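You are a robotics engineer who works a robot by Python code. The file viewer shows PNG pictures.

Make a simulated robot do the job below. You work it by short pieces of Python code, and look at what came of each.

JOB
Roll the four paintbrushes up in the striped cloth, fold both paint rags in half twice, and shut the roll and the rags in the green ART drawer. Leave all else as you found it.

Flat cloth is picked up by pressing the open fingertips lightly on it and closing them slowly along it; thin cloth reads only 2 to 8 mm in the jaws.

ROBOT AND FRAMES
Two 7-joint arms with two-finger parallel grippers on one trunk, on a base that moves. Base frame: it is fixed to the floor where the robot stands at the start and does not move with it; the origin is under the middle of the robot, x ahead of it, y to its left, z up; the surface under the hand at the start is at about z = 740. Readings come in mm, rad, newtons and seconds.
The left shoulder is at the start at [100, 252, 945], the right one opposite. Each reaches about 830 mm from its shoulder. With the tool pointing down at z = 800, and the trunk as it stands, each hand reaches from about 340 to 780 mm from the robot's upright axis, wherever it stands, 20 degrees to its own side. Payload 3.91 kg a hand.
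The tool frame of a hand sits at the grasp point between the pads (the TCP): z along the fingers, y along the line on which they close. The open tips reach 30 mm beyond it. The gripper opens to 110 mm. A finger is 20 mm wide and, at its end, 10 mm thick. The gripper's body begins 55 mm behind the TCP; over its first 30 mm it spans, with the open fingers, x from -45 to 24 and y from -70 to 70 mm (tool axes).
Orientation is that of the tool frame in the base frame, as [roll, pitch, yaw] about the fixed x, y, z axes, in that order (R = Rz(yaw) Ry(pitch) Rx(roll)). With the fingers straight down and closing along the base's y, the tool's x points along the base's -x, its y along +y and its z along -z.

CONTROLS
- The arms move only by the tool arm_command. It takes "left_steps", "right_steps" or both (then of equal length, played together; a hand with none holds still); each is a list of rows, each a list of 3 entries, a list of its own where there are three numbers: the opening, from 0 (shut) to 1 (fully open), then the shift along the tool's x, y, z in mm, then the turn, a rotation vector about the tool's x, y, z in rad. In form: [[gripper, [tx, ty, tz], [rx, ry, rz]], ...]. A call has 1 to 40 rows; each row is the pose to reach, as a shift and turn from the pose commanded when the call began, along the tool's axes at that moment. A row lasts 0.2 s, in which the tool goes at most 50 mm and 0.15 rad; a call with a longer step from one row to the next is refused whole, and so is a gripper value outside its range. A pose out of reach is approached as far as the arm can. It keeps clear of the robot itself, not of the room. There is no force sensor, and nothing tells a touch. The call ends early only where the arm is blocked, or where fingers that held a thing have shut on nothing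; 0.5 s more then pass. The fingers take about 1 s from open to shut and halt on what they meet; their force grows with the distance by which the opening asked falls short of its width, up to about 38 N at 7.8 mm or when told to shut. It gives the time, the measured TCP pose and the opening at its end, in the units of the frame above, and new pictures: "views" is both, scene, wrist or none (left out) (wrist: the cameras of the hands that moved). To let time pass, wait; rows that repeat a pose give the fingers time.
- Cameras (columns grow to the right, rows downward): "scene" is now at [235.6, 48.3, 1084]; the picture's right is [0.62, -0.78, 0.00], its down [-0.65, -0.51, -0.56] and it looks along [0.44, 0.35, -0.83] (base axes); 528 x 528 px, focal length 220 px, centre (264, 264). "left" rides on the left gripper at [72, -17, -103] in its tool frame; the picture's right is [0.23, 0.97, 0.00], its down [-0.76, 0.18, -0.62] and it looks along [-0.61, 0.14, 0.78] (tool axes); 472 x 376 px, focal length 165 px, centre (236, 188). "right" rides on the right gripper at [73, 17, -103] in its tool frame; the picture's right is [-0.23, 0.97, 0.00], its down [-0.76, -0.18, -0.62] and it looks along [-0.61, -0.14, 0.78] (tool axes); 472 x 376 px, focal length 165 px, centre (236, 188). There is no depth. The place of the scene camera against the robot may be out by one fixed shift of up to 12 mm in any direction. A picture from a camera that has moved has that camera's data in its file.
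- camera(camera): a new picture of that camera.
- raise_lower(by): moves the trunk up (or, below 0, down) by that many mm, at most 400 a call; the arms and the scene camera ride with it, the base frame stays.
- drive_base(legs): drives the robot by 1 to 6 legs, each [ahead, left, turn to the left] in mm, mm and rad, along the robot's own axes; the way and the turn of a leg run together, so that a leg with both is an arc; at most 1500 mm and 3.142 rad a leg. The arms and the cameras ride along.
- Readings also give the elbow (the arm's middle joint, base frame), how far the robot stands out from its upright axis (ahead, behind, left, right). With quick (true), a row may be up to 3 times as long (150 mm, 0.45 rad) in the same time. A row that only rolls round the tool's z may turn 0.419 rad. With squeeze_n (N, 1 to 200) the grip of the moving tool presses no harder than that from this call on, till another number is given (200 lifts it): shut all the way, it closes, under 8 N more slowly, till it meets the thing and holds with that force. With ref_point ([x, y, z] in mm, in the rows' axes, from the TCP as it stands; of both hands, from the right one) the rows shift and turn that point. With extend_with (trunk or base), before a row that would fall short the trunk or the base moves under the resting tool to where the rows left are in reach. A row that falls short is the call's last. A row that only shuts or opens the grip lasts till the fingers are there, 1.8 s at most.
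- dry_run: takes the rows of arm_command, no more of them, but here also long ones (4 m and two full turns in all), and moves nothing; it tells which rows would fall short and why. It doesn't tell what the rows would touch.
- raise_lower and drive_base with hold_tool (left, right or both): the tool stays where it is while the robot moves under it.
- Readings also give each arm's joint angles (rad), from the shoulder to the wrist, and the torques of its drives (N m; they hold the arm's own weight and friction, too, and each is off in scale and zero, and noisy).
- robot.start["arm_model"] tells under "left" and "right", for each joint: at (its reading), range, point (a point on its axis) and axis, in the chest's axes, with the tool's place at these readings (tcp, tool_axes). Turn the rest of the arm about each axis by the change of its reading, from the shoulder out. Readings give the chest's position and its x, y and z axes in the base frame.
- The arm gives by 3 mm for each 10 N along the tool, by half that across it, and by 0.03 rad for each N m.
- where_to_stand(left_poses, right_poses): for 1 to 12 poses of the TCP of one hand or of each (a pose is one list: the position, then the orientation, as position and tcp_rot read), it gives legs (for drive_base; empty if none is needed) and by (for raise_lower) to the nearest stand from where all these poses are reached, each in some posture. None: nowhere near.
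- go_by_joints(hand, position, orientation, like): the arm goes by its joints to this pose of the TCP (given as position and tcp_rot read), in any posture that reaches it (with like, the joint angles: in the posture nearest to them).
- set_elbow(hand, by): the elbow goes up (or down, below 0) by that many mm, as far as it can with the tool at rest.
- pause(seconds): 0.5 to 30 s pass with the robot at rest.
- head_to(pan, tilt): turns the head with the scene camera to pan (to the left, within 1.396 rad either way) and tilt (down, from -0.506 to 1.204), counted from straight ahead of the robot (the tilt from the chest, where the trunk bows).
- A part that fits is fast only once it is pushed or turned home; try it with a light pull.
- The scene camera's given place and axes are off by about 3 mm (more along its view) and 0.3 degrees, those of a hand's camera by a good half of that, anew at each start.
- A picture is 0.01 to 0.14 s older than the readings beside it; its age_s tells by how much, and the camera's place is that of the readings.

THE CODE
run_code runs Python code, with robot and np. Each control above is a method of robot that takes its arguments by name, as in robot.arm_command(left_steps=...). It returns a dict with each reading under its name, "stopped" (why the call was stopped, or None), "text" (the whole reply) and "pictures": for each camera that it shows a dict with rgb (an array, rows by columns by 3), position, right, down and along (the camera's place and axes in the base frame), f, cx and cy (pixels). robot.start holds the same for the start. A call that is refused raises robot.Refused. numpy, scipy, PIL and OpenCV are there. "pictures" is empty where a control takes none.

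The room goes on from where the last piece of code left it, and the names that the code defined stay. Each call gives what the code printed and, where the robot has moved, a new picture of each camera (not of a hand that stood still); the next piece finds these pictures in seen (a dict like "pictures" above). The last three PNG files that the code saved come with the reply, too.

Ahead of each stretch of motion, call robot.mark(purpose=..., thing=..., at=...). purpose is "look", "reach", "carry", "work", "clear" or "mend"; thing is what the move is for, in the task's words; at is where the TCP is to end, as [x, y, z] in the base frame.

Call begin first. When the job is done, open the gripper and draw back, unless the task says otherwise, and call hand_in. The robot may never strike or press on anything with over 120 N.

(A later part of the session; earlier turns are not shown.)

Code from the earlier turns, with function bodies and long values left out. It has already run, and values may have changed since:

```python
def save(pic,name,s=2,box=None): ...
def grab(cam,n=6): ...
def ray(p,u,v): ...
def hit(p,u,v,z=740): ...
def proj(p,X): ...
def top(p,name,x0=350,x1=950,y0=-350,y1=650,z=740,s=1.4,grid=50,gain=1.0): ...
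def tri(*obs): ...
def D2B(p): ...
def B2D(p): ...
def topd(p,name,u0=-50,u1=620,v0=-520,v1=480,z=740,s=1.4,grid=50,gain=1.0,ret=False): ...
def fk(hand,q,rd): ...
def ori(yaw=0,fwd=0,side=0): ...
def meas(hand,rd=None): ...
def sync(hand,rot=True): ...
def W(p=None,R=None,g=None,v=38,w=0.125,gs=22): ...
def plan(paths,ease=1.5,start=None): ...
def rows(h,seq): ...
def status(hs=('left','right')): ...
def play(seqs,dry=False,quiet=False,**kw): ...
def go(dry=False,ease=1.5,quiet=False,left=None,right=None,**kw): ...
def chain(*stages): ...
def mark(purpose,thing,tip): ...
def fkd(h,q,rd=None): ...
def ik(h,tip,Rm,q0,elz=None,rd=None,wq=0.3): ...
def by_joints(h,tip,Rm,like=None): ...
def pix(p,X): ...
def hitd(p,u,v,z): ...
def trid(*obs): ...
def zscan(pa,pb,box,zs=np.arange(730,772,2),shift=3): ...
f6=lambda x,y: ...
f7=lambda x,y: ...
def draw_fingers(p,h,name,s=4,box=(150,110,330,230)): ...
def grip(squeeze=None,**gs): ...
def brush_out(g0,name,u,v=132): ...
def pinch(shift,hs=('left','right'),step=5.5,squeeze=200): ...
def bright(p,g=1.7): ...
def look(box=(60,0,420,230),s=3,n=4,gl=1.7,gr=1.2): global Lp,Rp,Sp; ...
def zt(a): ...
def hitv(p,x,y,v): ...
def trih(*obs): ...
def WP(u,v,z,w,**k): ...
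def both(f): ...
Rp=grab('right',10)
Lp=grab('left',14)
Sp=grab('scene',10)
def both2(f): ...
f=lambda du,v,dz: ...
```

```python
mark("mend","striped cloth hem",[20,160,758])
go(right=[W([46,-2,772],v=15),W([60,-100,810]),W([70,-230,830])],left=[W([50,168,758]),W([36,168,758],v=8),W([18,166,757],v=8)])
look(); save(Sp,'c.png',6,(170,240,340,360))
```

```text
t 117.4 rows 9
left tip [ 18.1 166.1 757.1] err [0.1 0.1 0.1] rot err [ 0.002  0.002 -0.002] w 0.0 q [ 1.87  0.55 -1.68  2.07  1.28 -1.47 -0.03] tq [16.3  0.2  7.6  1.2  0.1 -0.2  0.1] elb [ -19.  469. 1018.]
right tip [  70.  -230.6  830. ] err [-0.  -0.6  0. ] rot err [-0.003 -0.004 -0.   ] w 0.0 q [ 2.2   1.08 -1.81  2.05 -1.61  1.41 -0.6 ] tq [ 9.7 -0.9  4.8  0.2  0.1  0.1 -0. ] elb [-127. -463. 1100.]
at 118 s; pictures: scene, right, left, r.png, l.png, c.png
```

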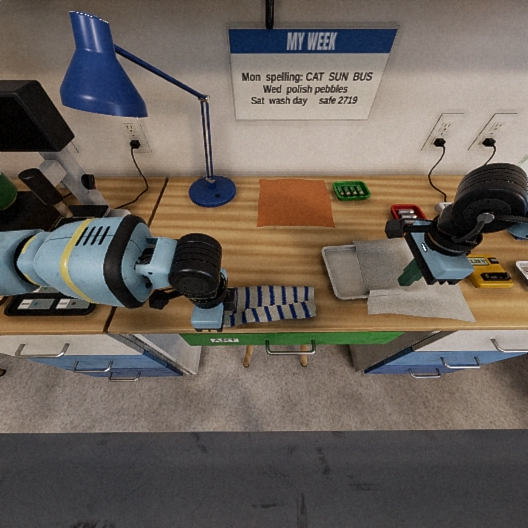

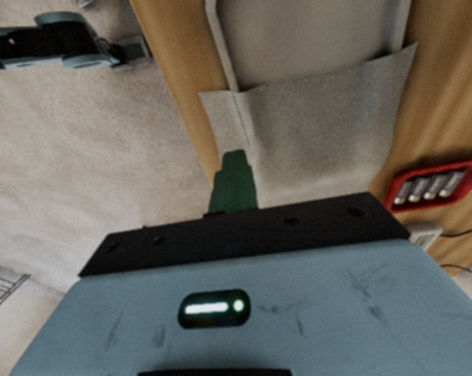

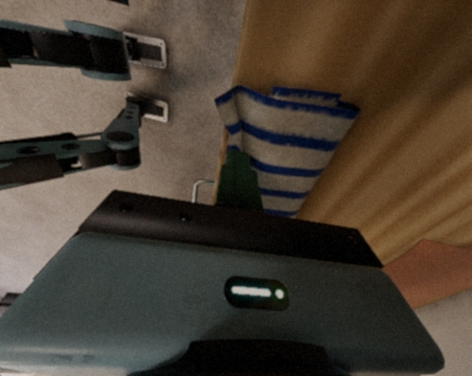

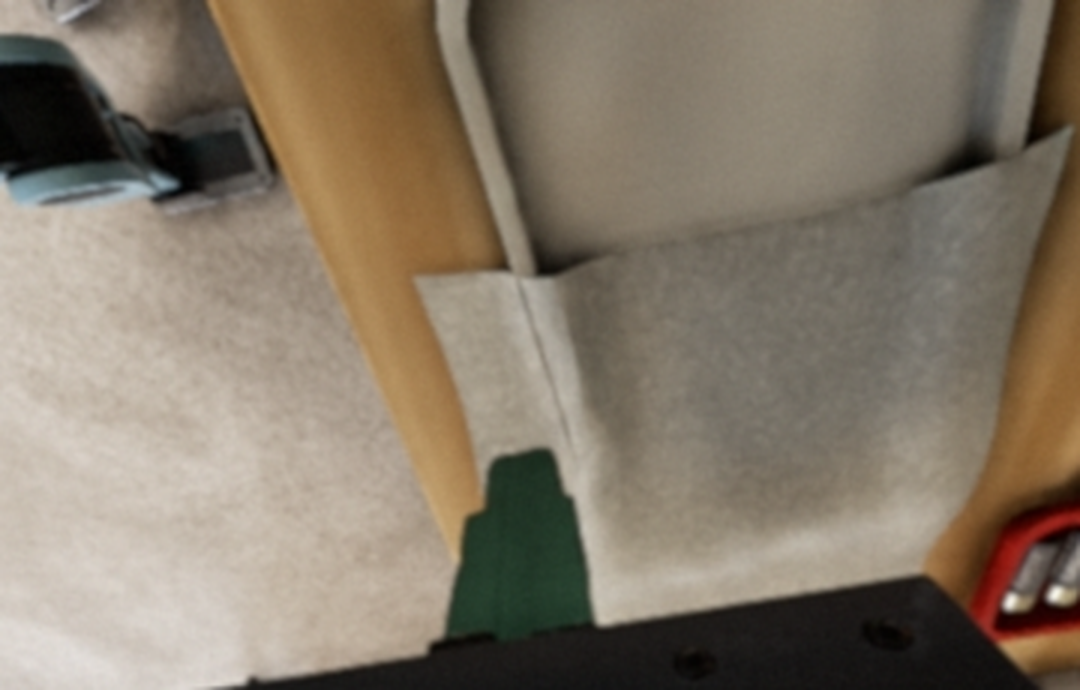

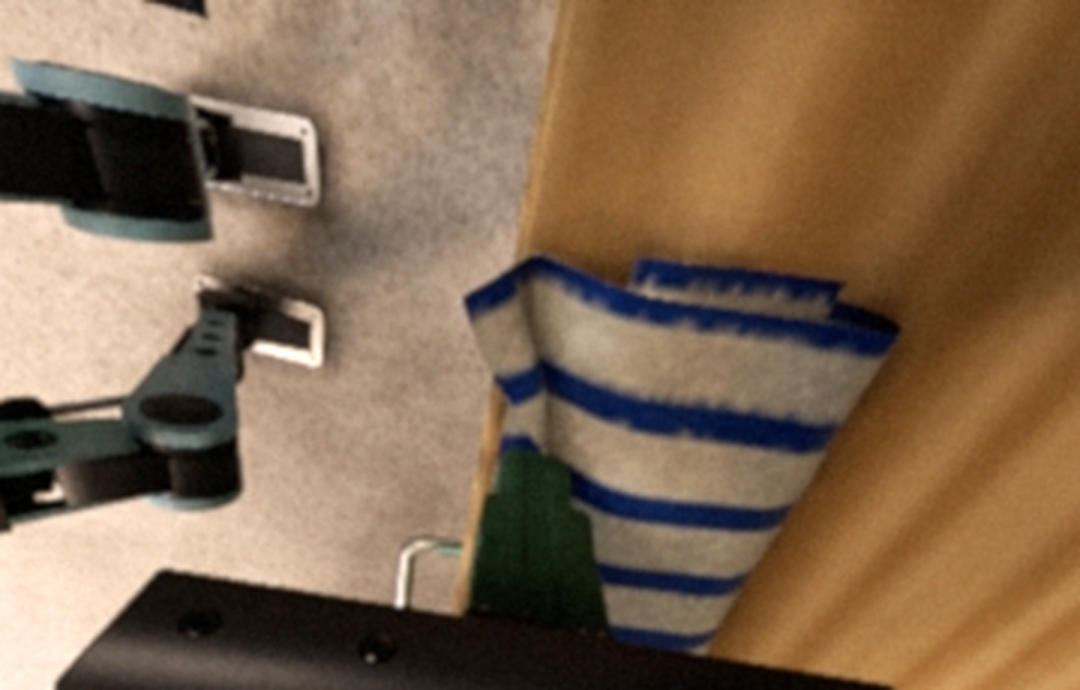

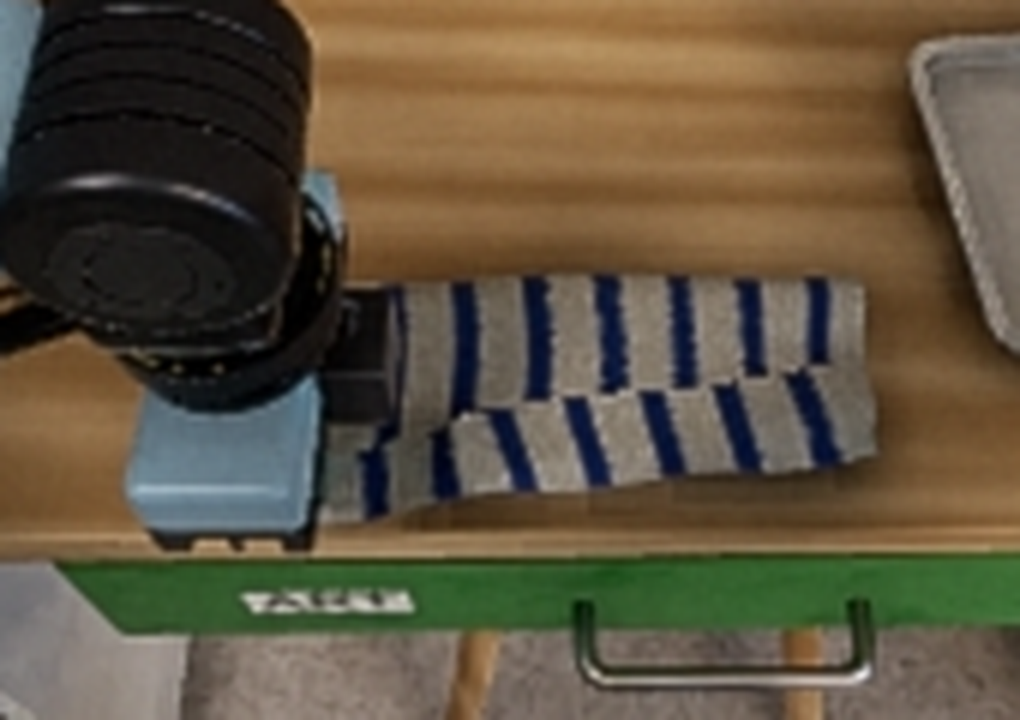

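```python
for nm,(x,y),zs in [('V bottom left',(535,258),(743,750)),('V at stripe2',(543,365),(743,750)),('corner',(465,300),(750,762)),('edge stripe2',(505,395),(755,764)),('flap rear',(637,262),(748,)),('front',(898,330),(750,))]:
    print(nm,[hitd(Lp,60+x/3,y/3,z) for z in zs])
topd(Sp,'a.png',u0=-20,u1=130,v0=-70,v1=250,z=756,s=4.2,grid=10)
topd(Lp,'b.png',u0=-30,u1=130,v0=120,v1=260,z=750,s=5,grid=10,gain=1.8)
```

```text
V bottom left [array([  7.7, 221.1, 743. ]), array([  7.5, 221.9, 750. ])]
V at stripe2 [array([ 16.1, 196. , 743. ]), array([ 15.5, 198. , 750. ])]
corner [array([ -7.7, 209. , 750. ]), array([ -6.8, 211.5, 762. ])]
edge stripe2 [array([  6.8, 189.4, 755. ]), array([  6.5, 192.6, 764. ])]
flap rear [array([ 32.2, 226.5, 748. ])]
front [array([103.7, 227.6, 750. ])]
at 118 s; pictures: a.png, b.png
```

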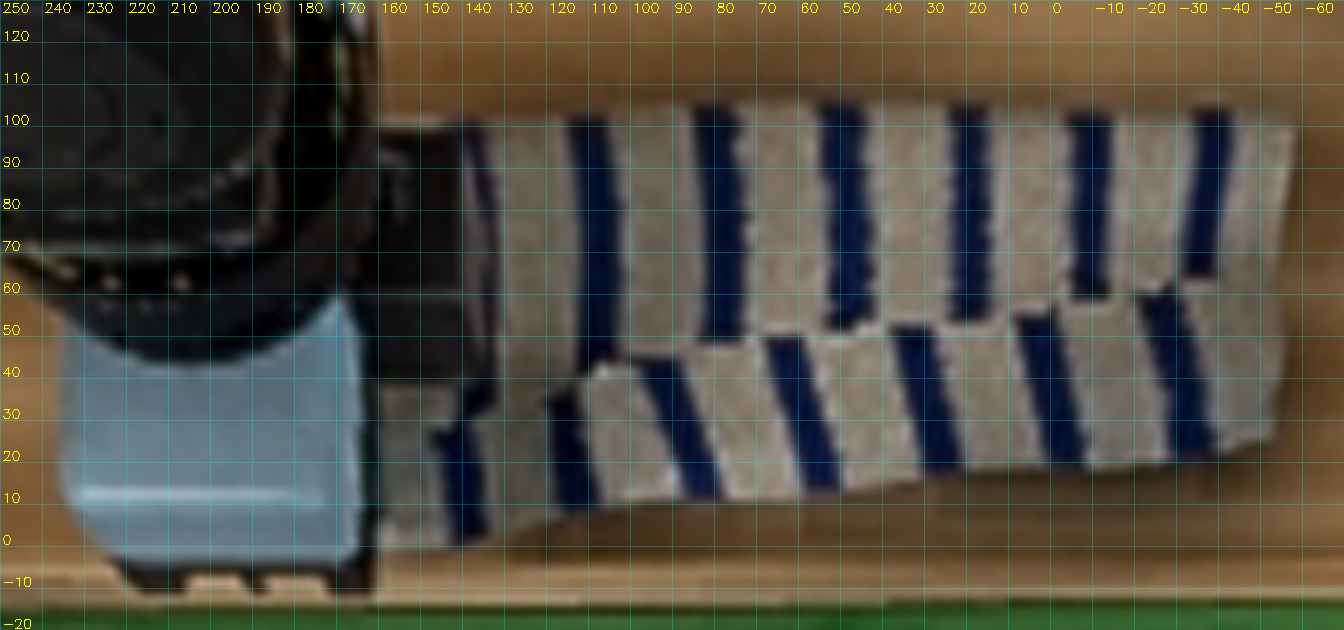

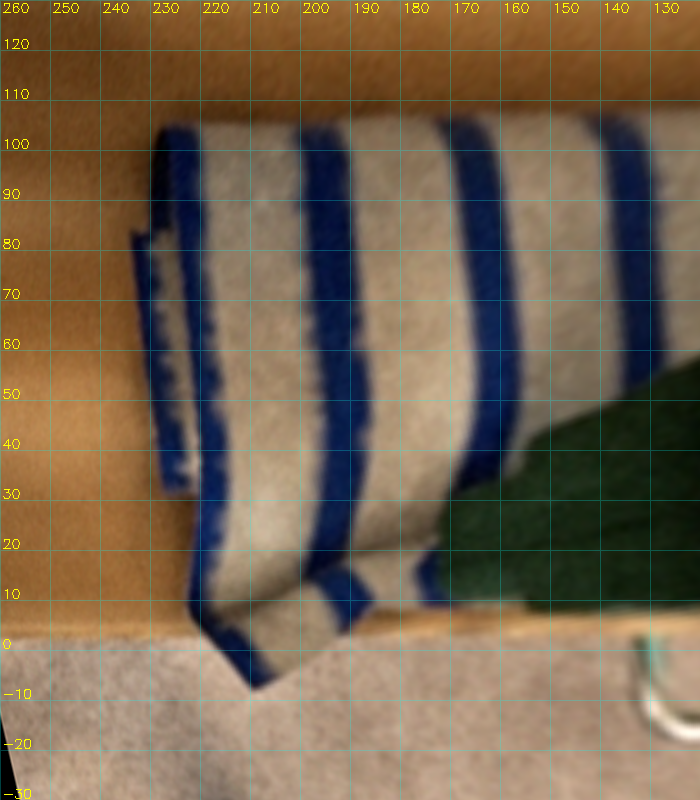

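```python
mark("mend","striped cloth hem",[28,90,750])
go(left=[W([20,170,769],v=12),W([30,194,766],v=15),W([30,195,749],v=10),W([28,170,749],v=12),W([27,90,750],v=14)])
look(); save(Sp,'c.png',6,(170,240,340,360))
```

```text
t 120.7 rows 14
left tip [ 26.8  90.5 750. ] err [-0.2  0.5  0. ] rot err [ 0.002  0.002 -0.002] w 0.0 q [ 1.84  0.32 -1.66  1.88  1.28 -1.48  0.02] tq [16.6 -1.   7.7  1.3 -0.  -0.1  0.1] elb [   4.  396. 1005.]
at 121 s; pictures: scene, left, r.png, l.png, c.png
```

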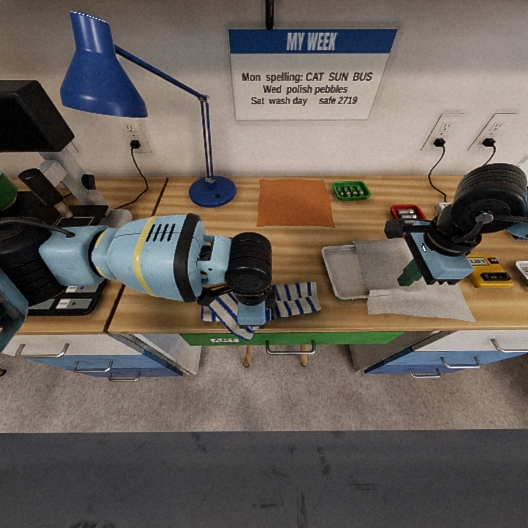

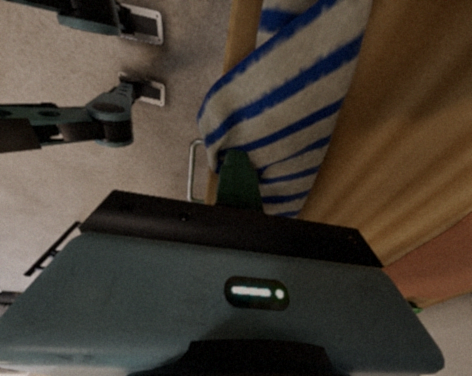

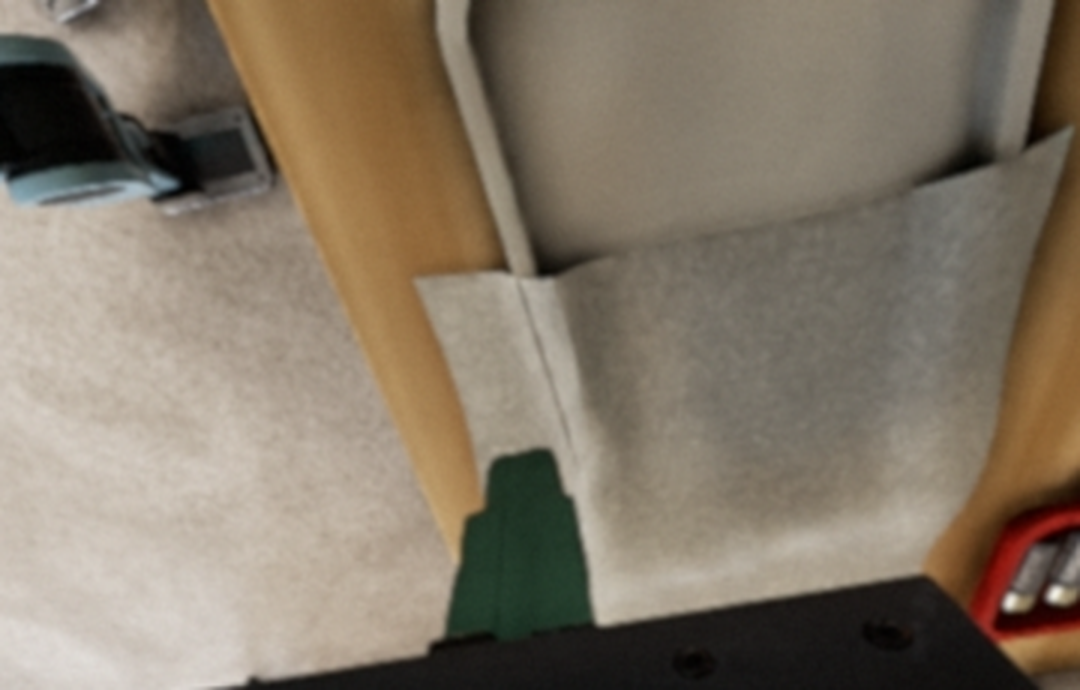

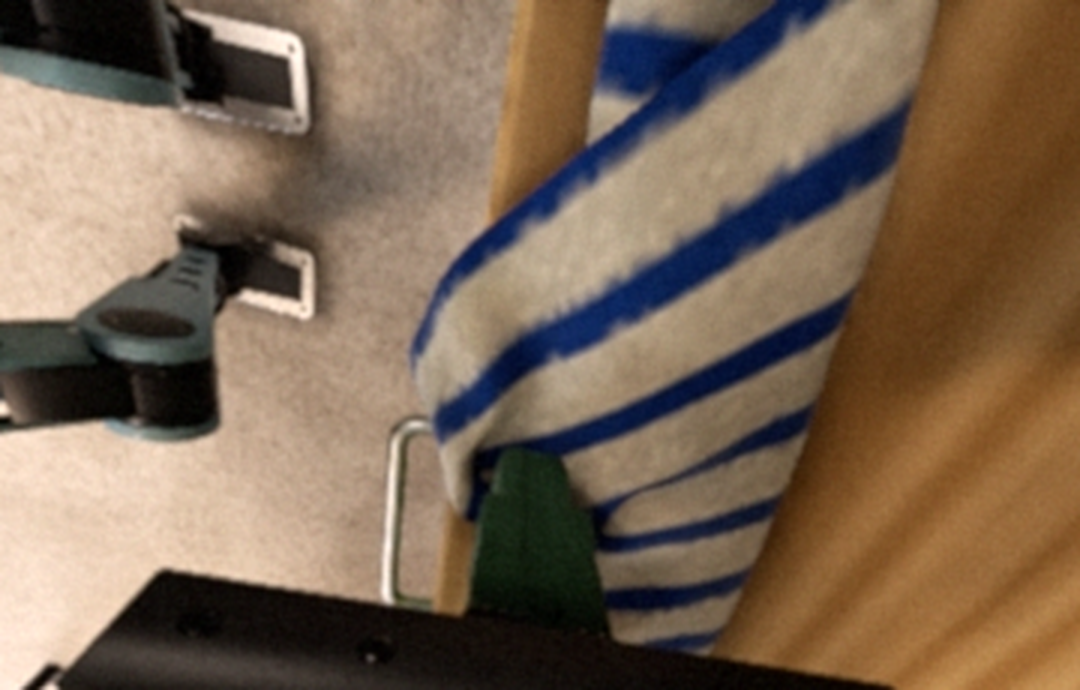

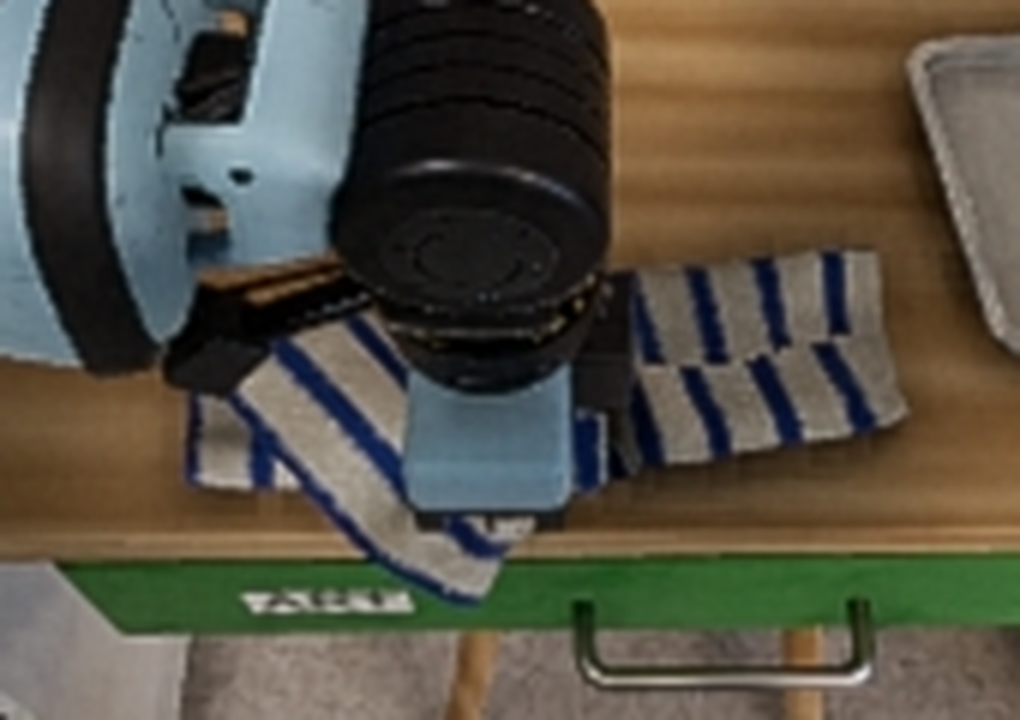

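```python
mark("mend","striped cloth hem",[26,190,748])
go(left=[W([27,100,748.5],v=10),W([26,185,748],v=14)])
look(); save(Sp,'c.png',6,(170,240,340,360))
```

```text
t 123.3 rows 9
left tip [ 26.5 185.1 747.4] err [ 0.5  0.1 -0.6] rot err [ 0.     0.002 -0.002] w 0.0 q [ 1.86  0.61 -1.68  2.06  1.27 -1.44 -0.09] tq [15.5  0.6  7.3  0.5 -0.  -0.2  0.1] elb [ -29.  484. 1015.]
at 123 s; pictures: scene, left, r.png, l.png, c.png
```

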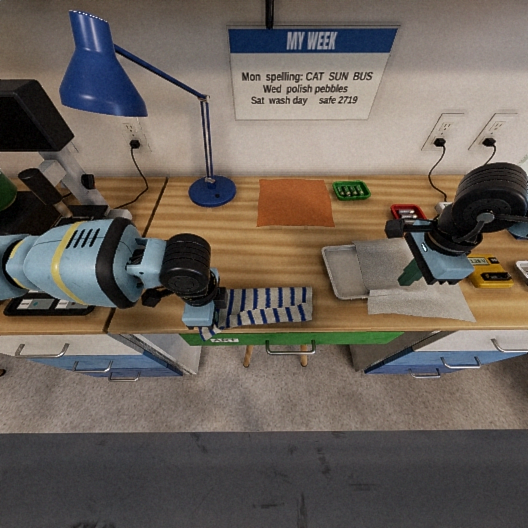

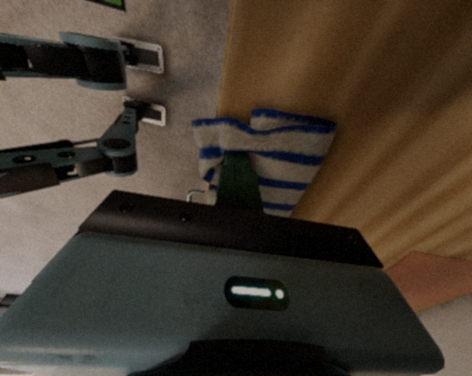

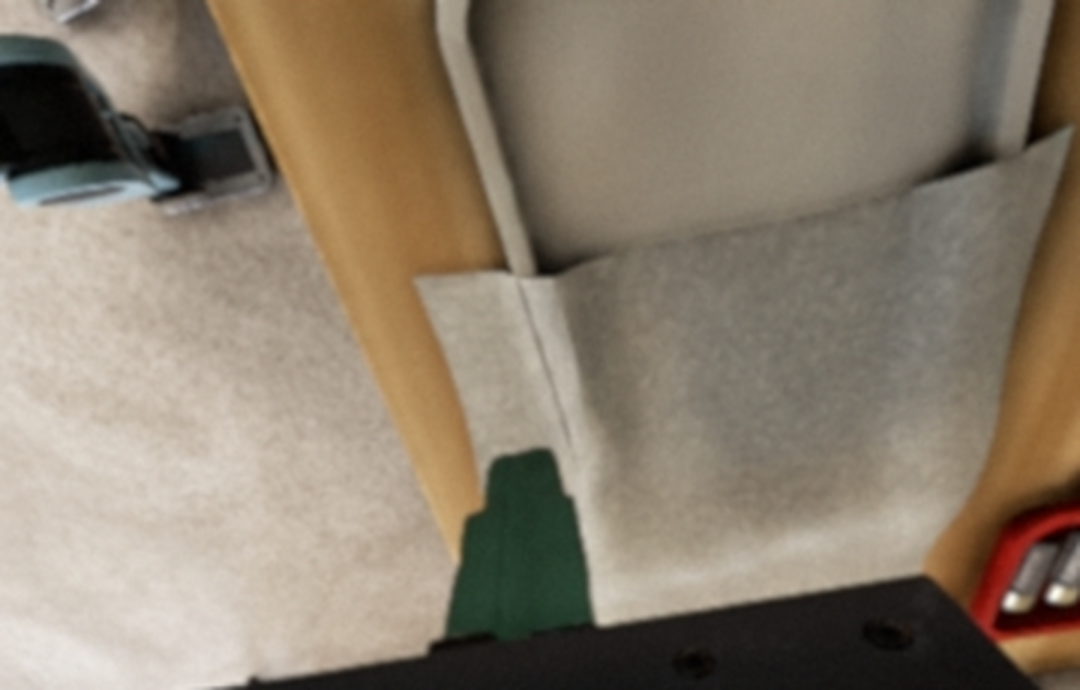

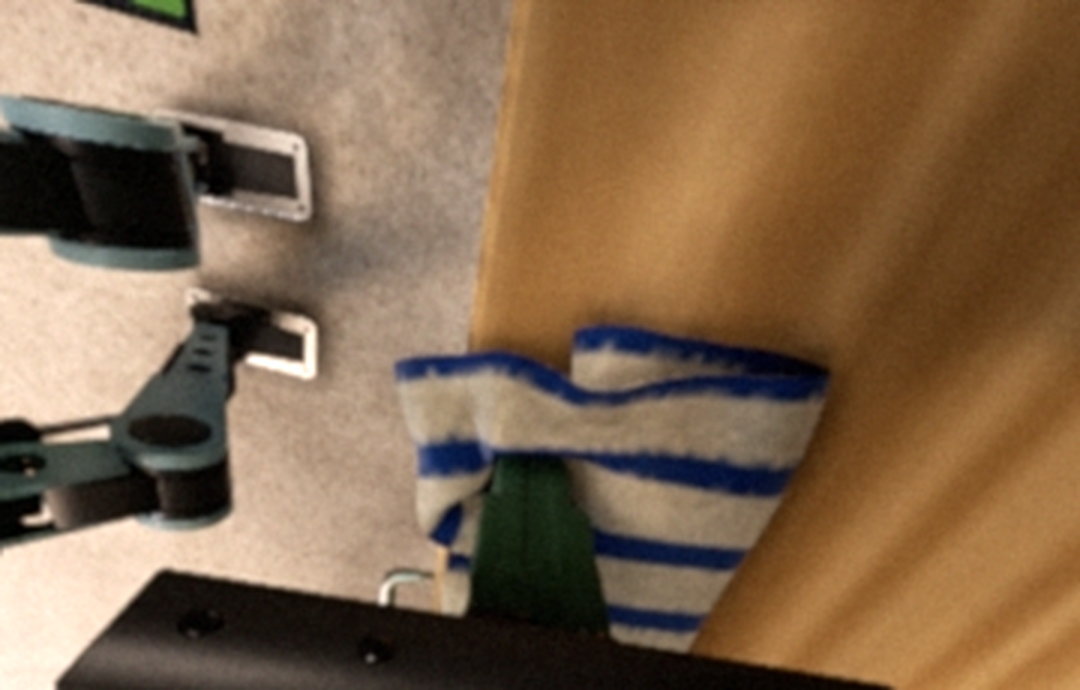

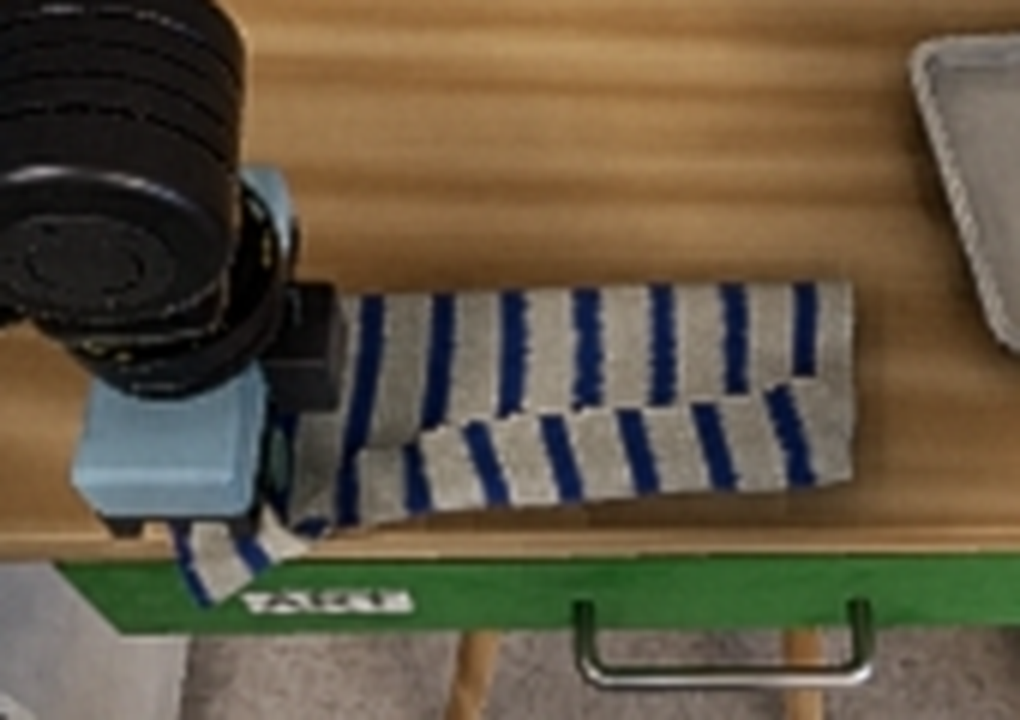

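```python
mark("mend","striped cloth hem",[50,20,795])
go(left=[W([28,186,772],v=15),W([70,178,778]),W([86,172,768],v=20)],right=[W([66,-170,825],ori(-65),30),W([58,-40,808],ori(-20),70),W([52,18,795],ori(0),90)])
look(box=(0,0,472,240),s=2.8); topd(Sp,'c.png',u0=-30,u1=130,v0=-70,v1=250,z=752,s=4.2,grid=10)
```

```text
t 126.9 rows 15
left tip [ 86.1 172.2 767.6] err [ 0.1  0.2 -0.4] rot err [ 0.002 -0.    -0.002] w 0.0 q [ 1.9   0.52 -1.64  1.84  1.36 -1.46 -0.24] tq [17.7 -0.3  8.   0.7  0.  -0.1  0.1] elb [ -14.  461. 1028.]
right tip [ 52.6  17.6 795.1] err [ 0.6 -0.4  0.1] rot err [-0.004  0.004  0.003] w 91.0 q [ 2.12  0.37 -1.82  1.9  -1.63  1.34 -1.62] tq [12.8  0.7  4.2 -0.1  0.1  0.1  0.1] elb [  10. -279. 1088.]
at 127 s; pictures: scene, right, left, r.png, l.png, c.png
```

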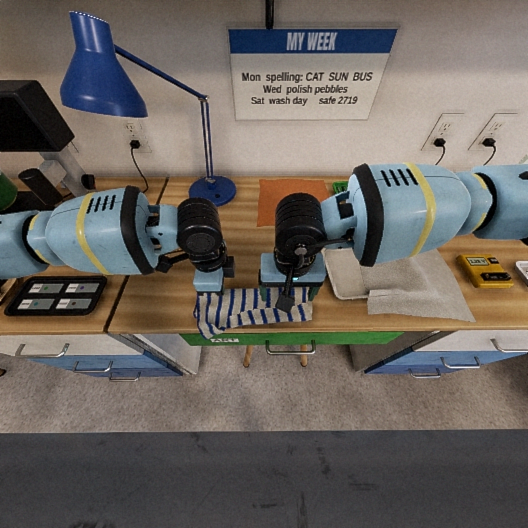

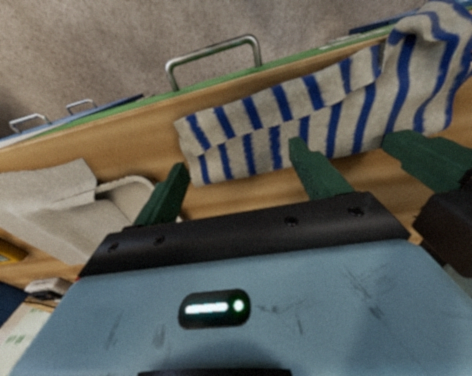

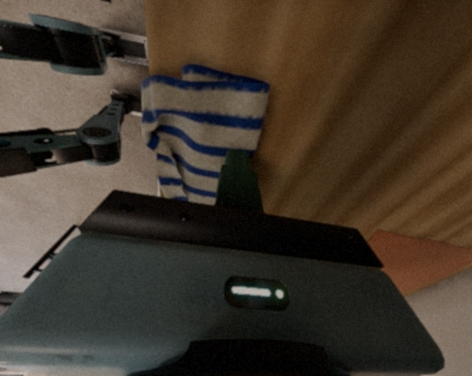

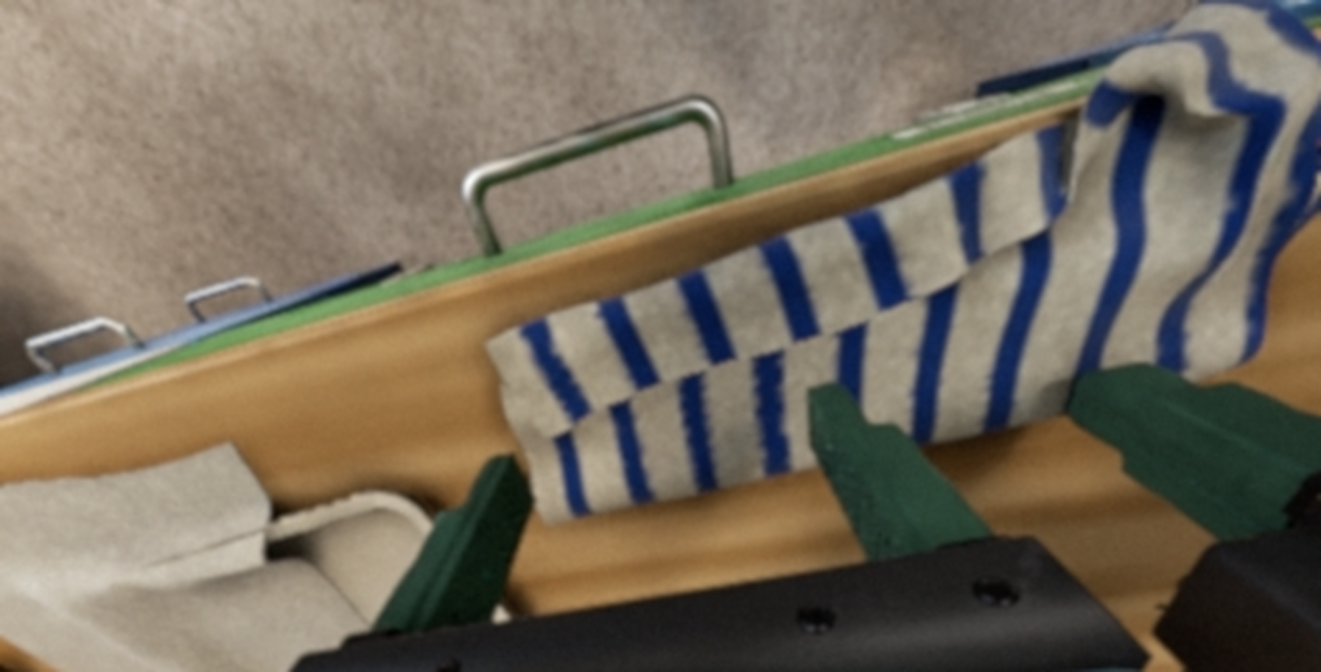

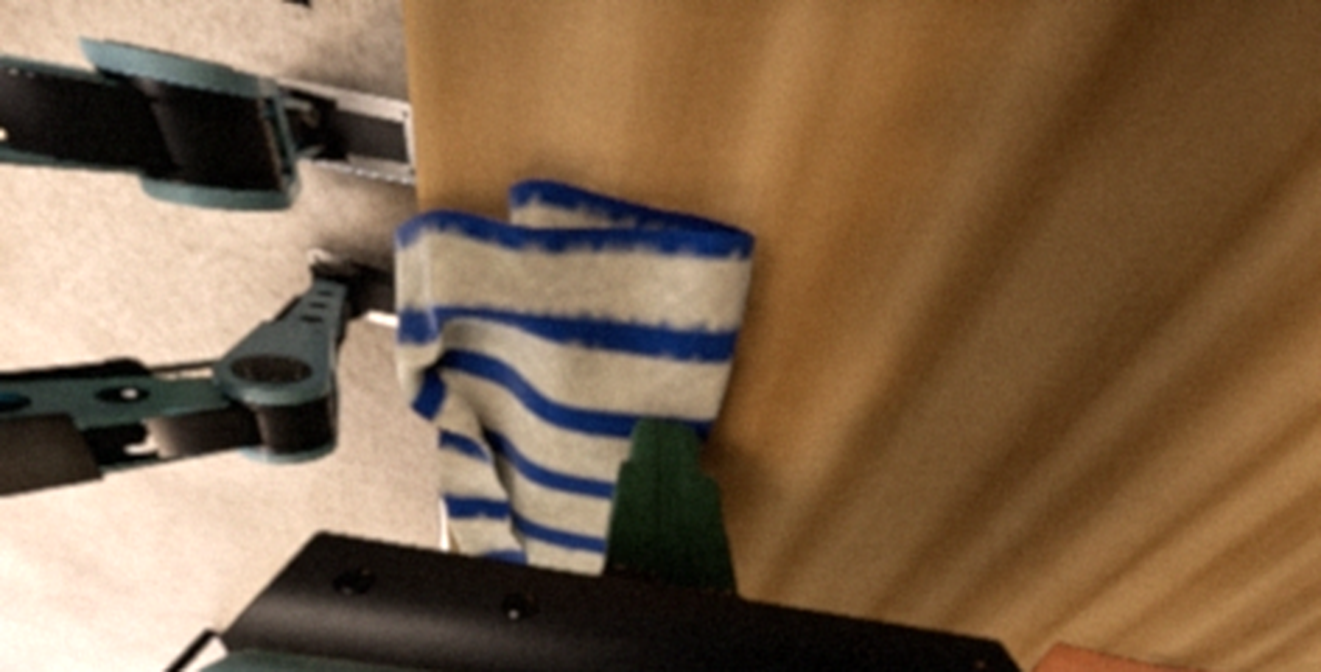

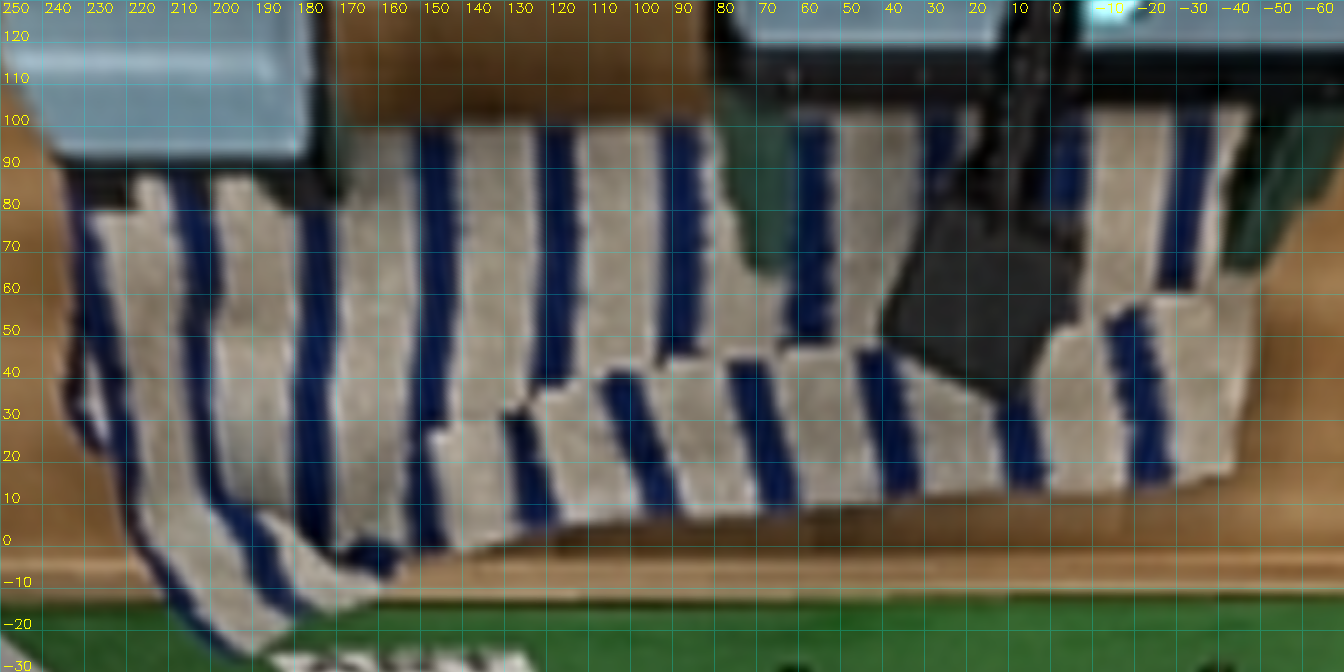

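```python
def sc(u,v,z=752,p=None):
    p=p or Sp; uv=pix(p,[u,v,z]); return (p,uv[0],uv[1])
rp=lambda x,y:(Rp,x/2.8,y/2.8)
for nm,a,b in [('c1',(533,323),(15,-23)),('e1',(575,418),(57,-18)),('c2',(610,300),(14,7)),('c3',(690,273),(12,36)),('e3',(722,360),(47,43)),('c4',(773,240),(8,65)),('e4',(806,337),(44,74)),('c5',(860,212),(6,94)),('e5',(893,303),(42,103)),('c6',(965,170),(4,123)),('e6',(971,260),(32,127)),('corner',(487,343),(18,-43))]:
    print(nm,trid(rp(*a),sc(*b)))
topd(Rp,'a.png',u0=-30,u1=130,v0=-70,v1=250,z=755,s=4.2,grid=10,gain=1.2)
```

```text
c1 (array([ 17.8, -24.1, 743.5]), [0.6, 0.6])
e1 (array([ 50.3, -15.4, 763.6]), [1.1, 1.1])
c2 (array([ 15.6,   7.1, 747.2]), [0.6, 0.6])
c3 (array([ 12.5,  36.6, 751.4]), [0.7, 0.7])
e3 (array([ 38.7,  43.3, 768.7]), [0.9, 0.9])
c4 (array([  9.3,  65.3, 749.3]), [0.5, 0.5])
e4 (array([ 41.2,  73.8, 757.2]), [0.5, 0.5])
c5 (array([  8.5,  94.5, 745.6]), [0.2, 0.2])
e5 (array([ 36.1, 101.7, 761.4]), [1.6, 1.6])
c6 (array([  4. , 123. , 751.8]), [0.1, 0.1])
e6 (array([ 28.6, 126. , 758.2]), [0.8, 0.8])
corner (array([ 21. , -44.6, 742.7]), [0.6, 0.6])
at 127 s; pictures: a.png
```

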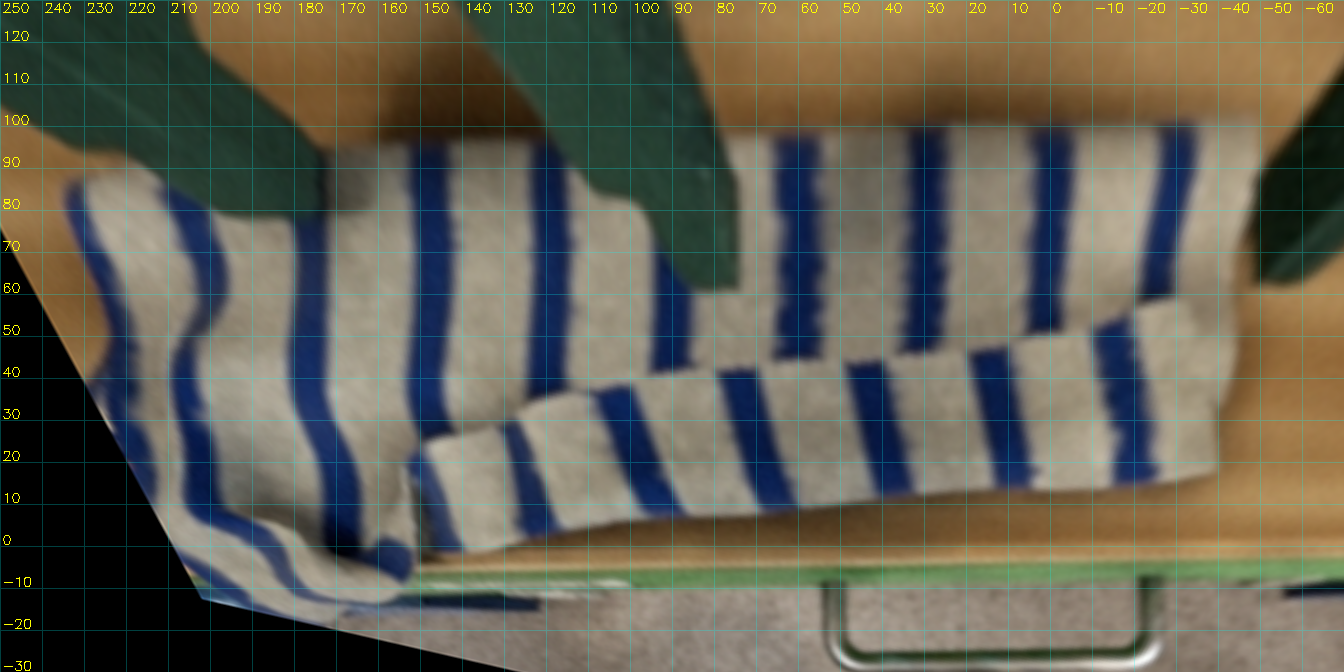

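```python
mark("mend","striped cloth hem",[30,32,753])
go(left=[W([84,178,764],v=12),W([83,178,755.3],v=7)],right=[W([72,32,772],g=96,v=20),W([72,32,754.5],v=9)])
go(right=[W([42,32,754.2],v=8),W([30,32,752.5],v=8)])
look(box=(0,0,472,240),s=2.8); topd(Sp,'c.png',u0=-50,u1=130,v0=-70,v1=250,z=752,s=4.2,grid=10)
```

```text
t 128.4 rows 6
left tip [ 83.3 178.4 755.8] err [0.3 0.4 0.5] rot err [ 0.002 -0.    -0.002] w 0.0 q [ 1.88  0.54 -1.65  1.85  1.34 -1.44 -0.24] tq [16.4 -0.4  7.4  0.6  0.   0.1  0.1] elb [ -17.  466. 1022.]
right tip [ 72.   31.7 754.7] err [ 0.  -0.3  0.2] rot err [-0.004 -0.003  0.004] w 97.0 q [ 2.04  0.31 -1.85  1.76 -1.69  1.3  -1.67] tq [12.7 -0.5  4.4  0.6  0.1 -0.1 -0. ] elb [  14. -258. 1063.]
t 130.1 rows 7
right tip [ 30.1  32.1 752.6] err [0.1 0.1 0.1] rot err [-0.002  0.004  0.   ] w 96.0 q [ 2.03  0.32 -1.86  1.9  -1.74  1.3  -1.53] tq [11.7  0.1  4.   1.7  0.1 -0.  -0. ] elb [  13. -263. 1060.]
at 130 s; pictures: scene, right, left, r.png, l.png, c.png
```

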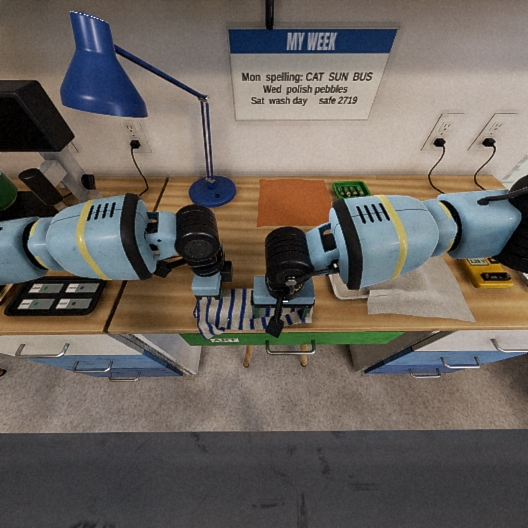

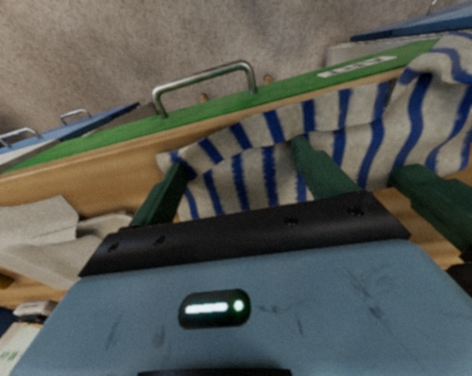

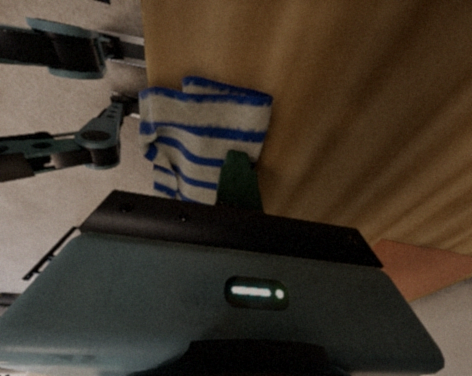

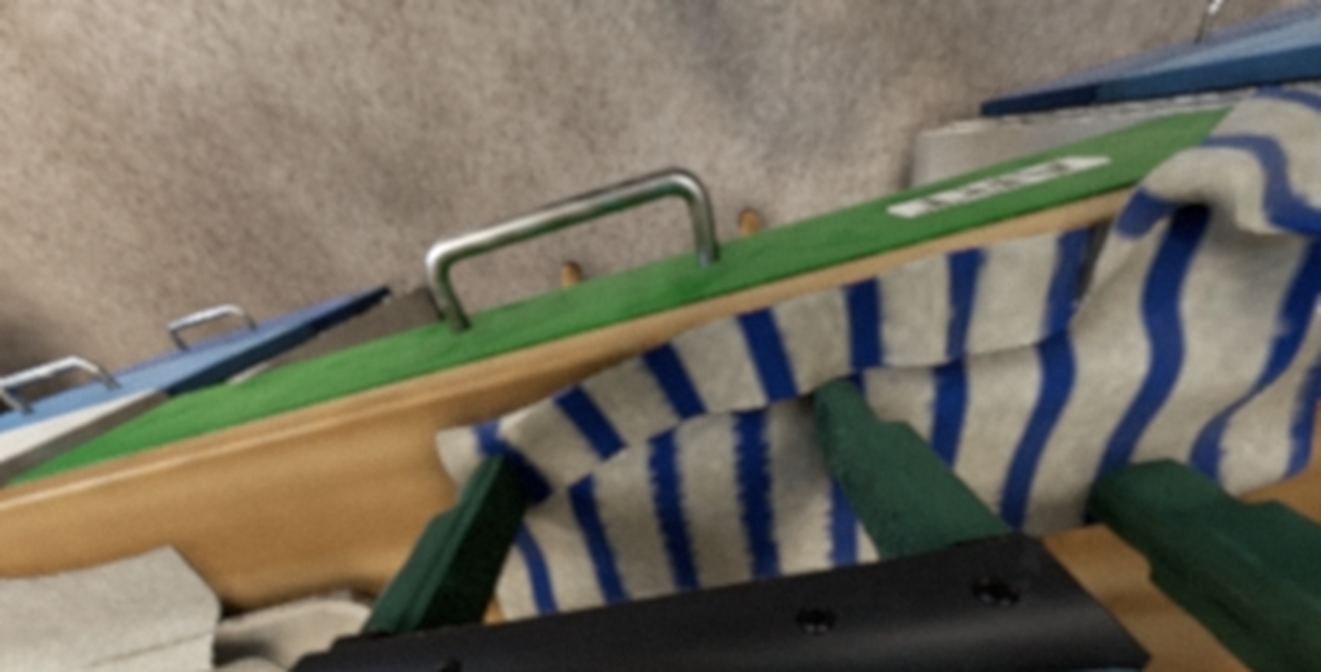

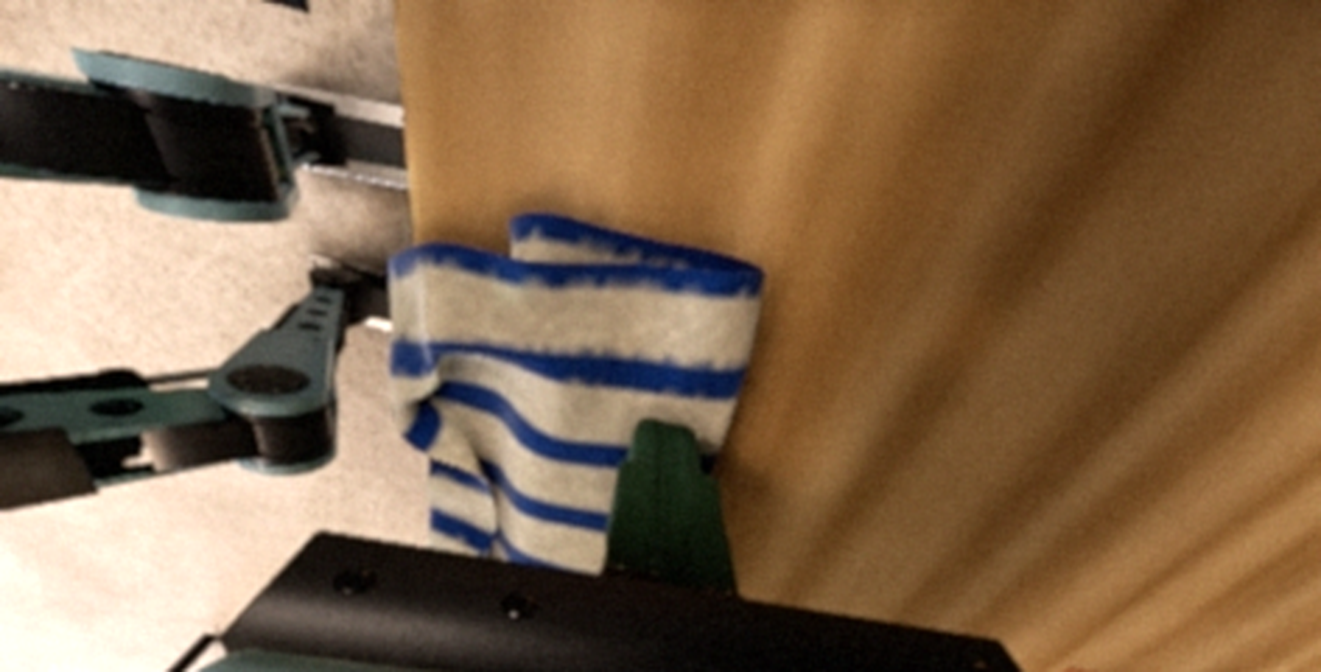

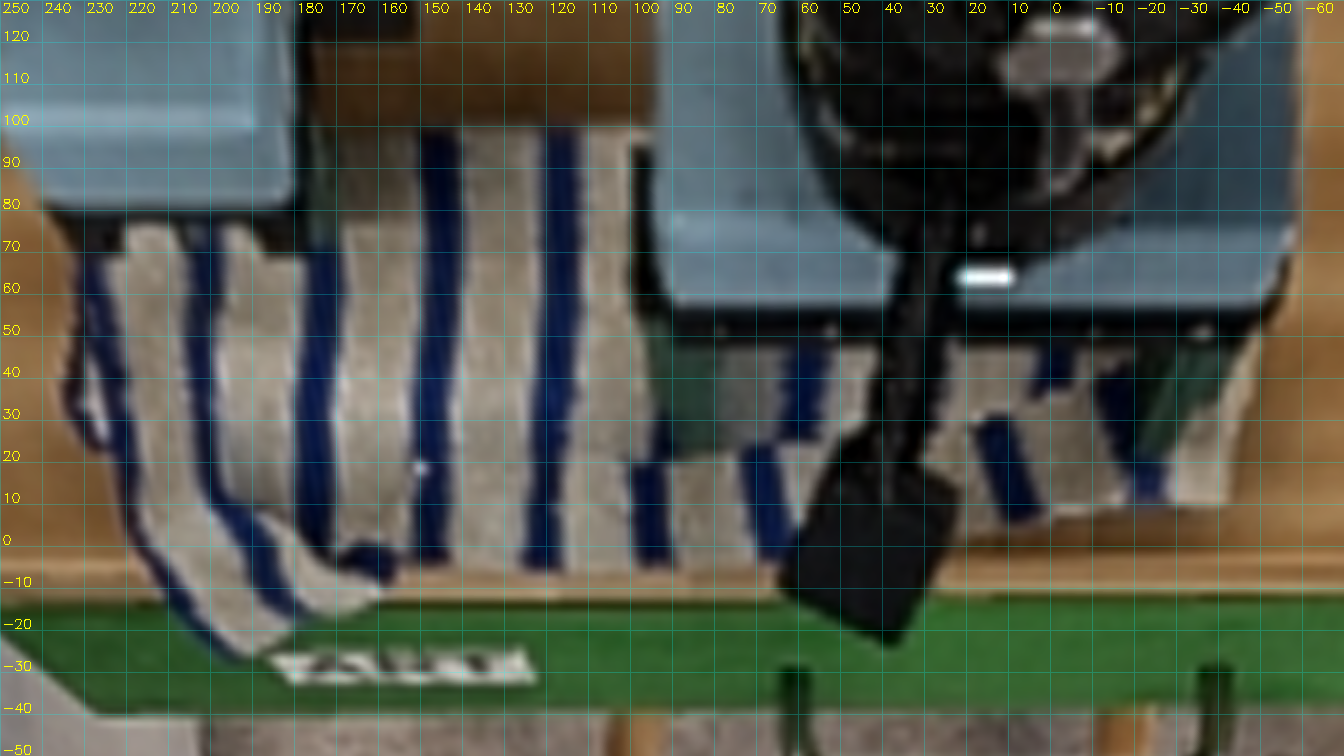

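```python
mark("mend","striped cloth hem",[-18,32,749])
go(right=[W([10,32,751],v=8),W([-18,32,748],v=8)])
look(box=(0,0,472,240),s=2.8); topd(Sp,'c.png',u0=-50,u1=130,v0=-70,v1=250,z=752,s=4.2,grid=10)
```

```text
t 132.1 rows 8
right tip [-18.   32.1 748.1] err [0.  0.1 0.1] rot err [-0.002  0.004  0.   ] w 96.0 q [ 2.02  0.32 -1.89  2.05 -1.8   1.3  -1.37] tq [11.1 -0.1  4.8  1.1  0.1 -0.1 -0. ] elb [  13. -262. 1056.]
at 132 s; pictures: scene, right, r.png, l.png, c.png
```

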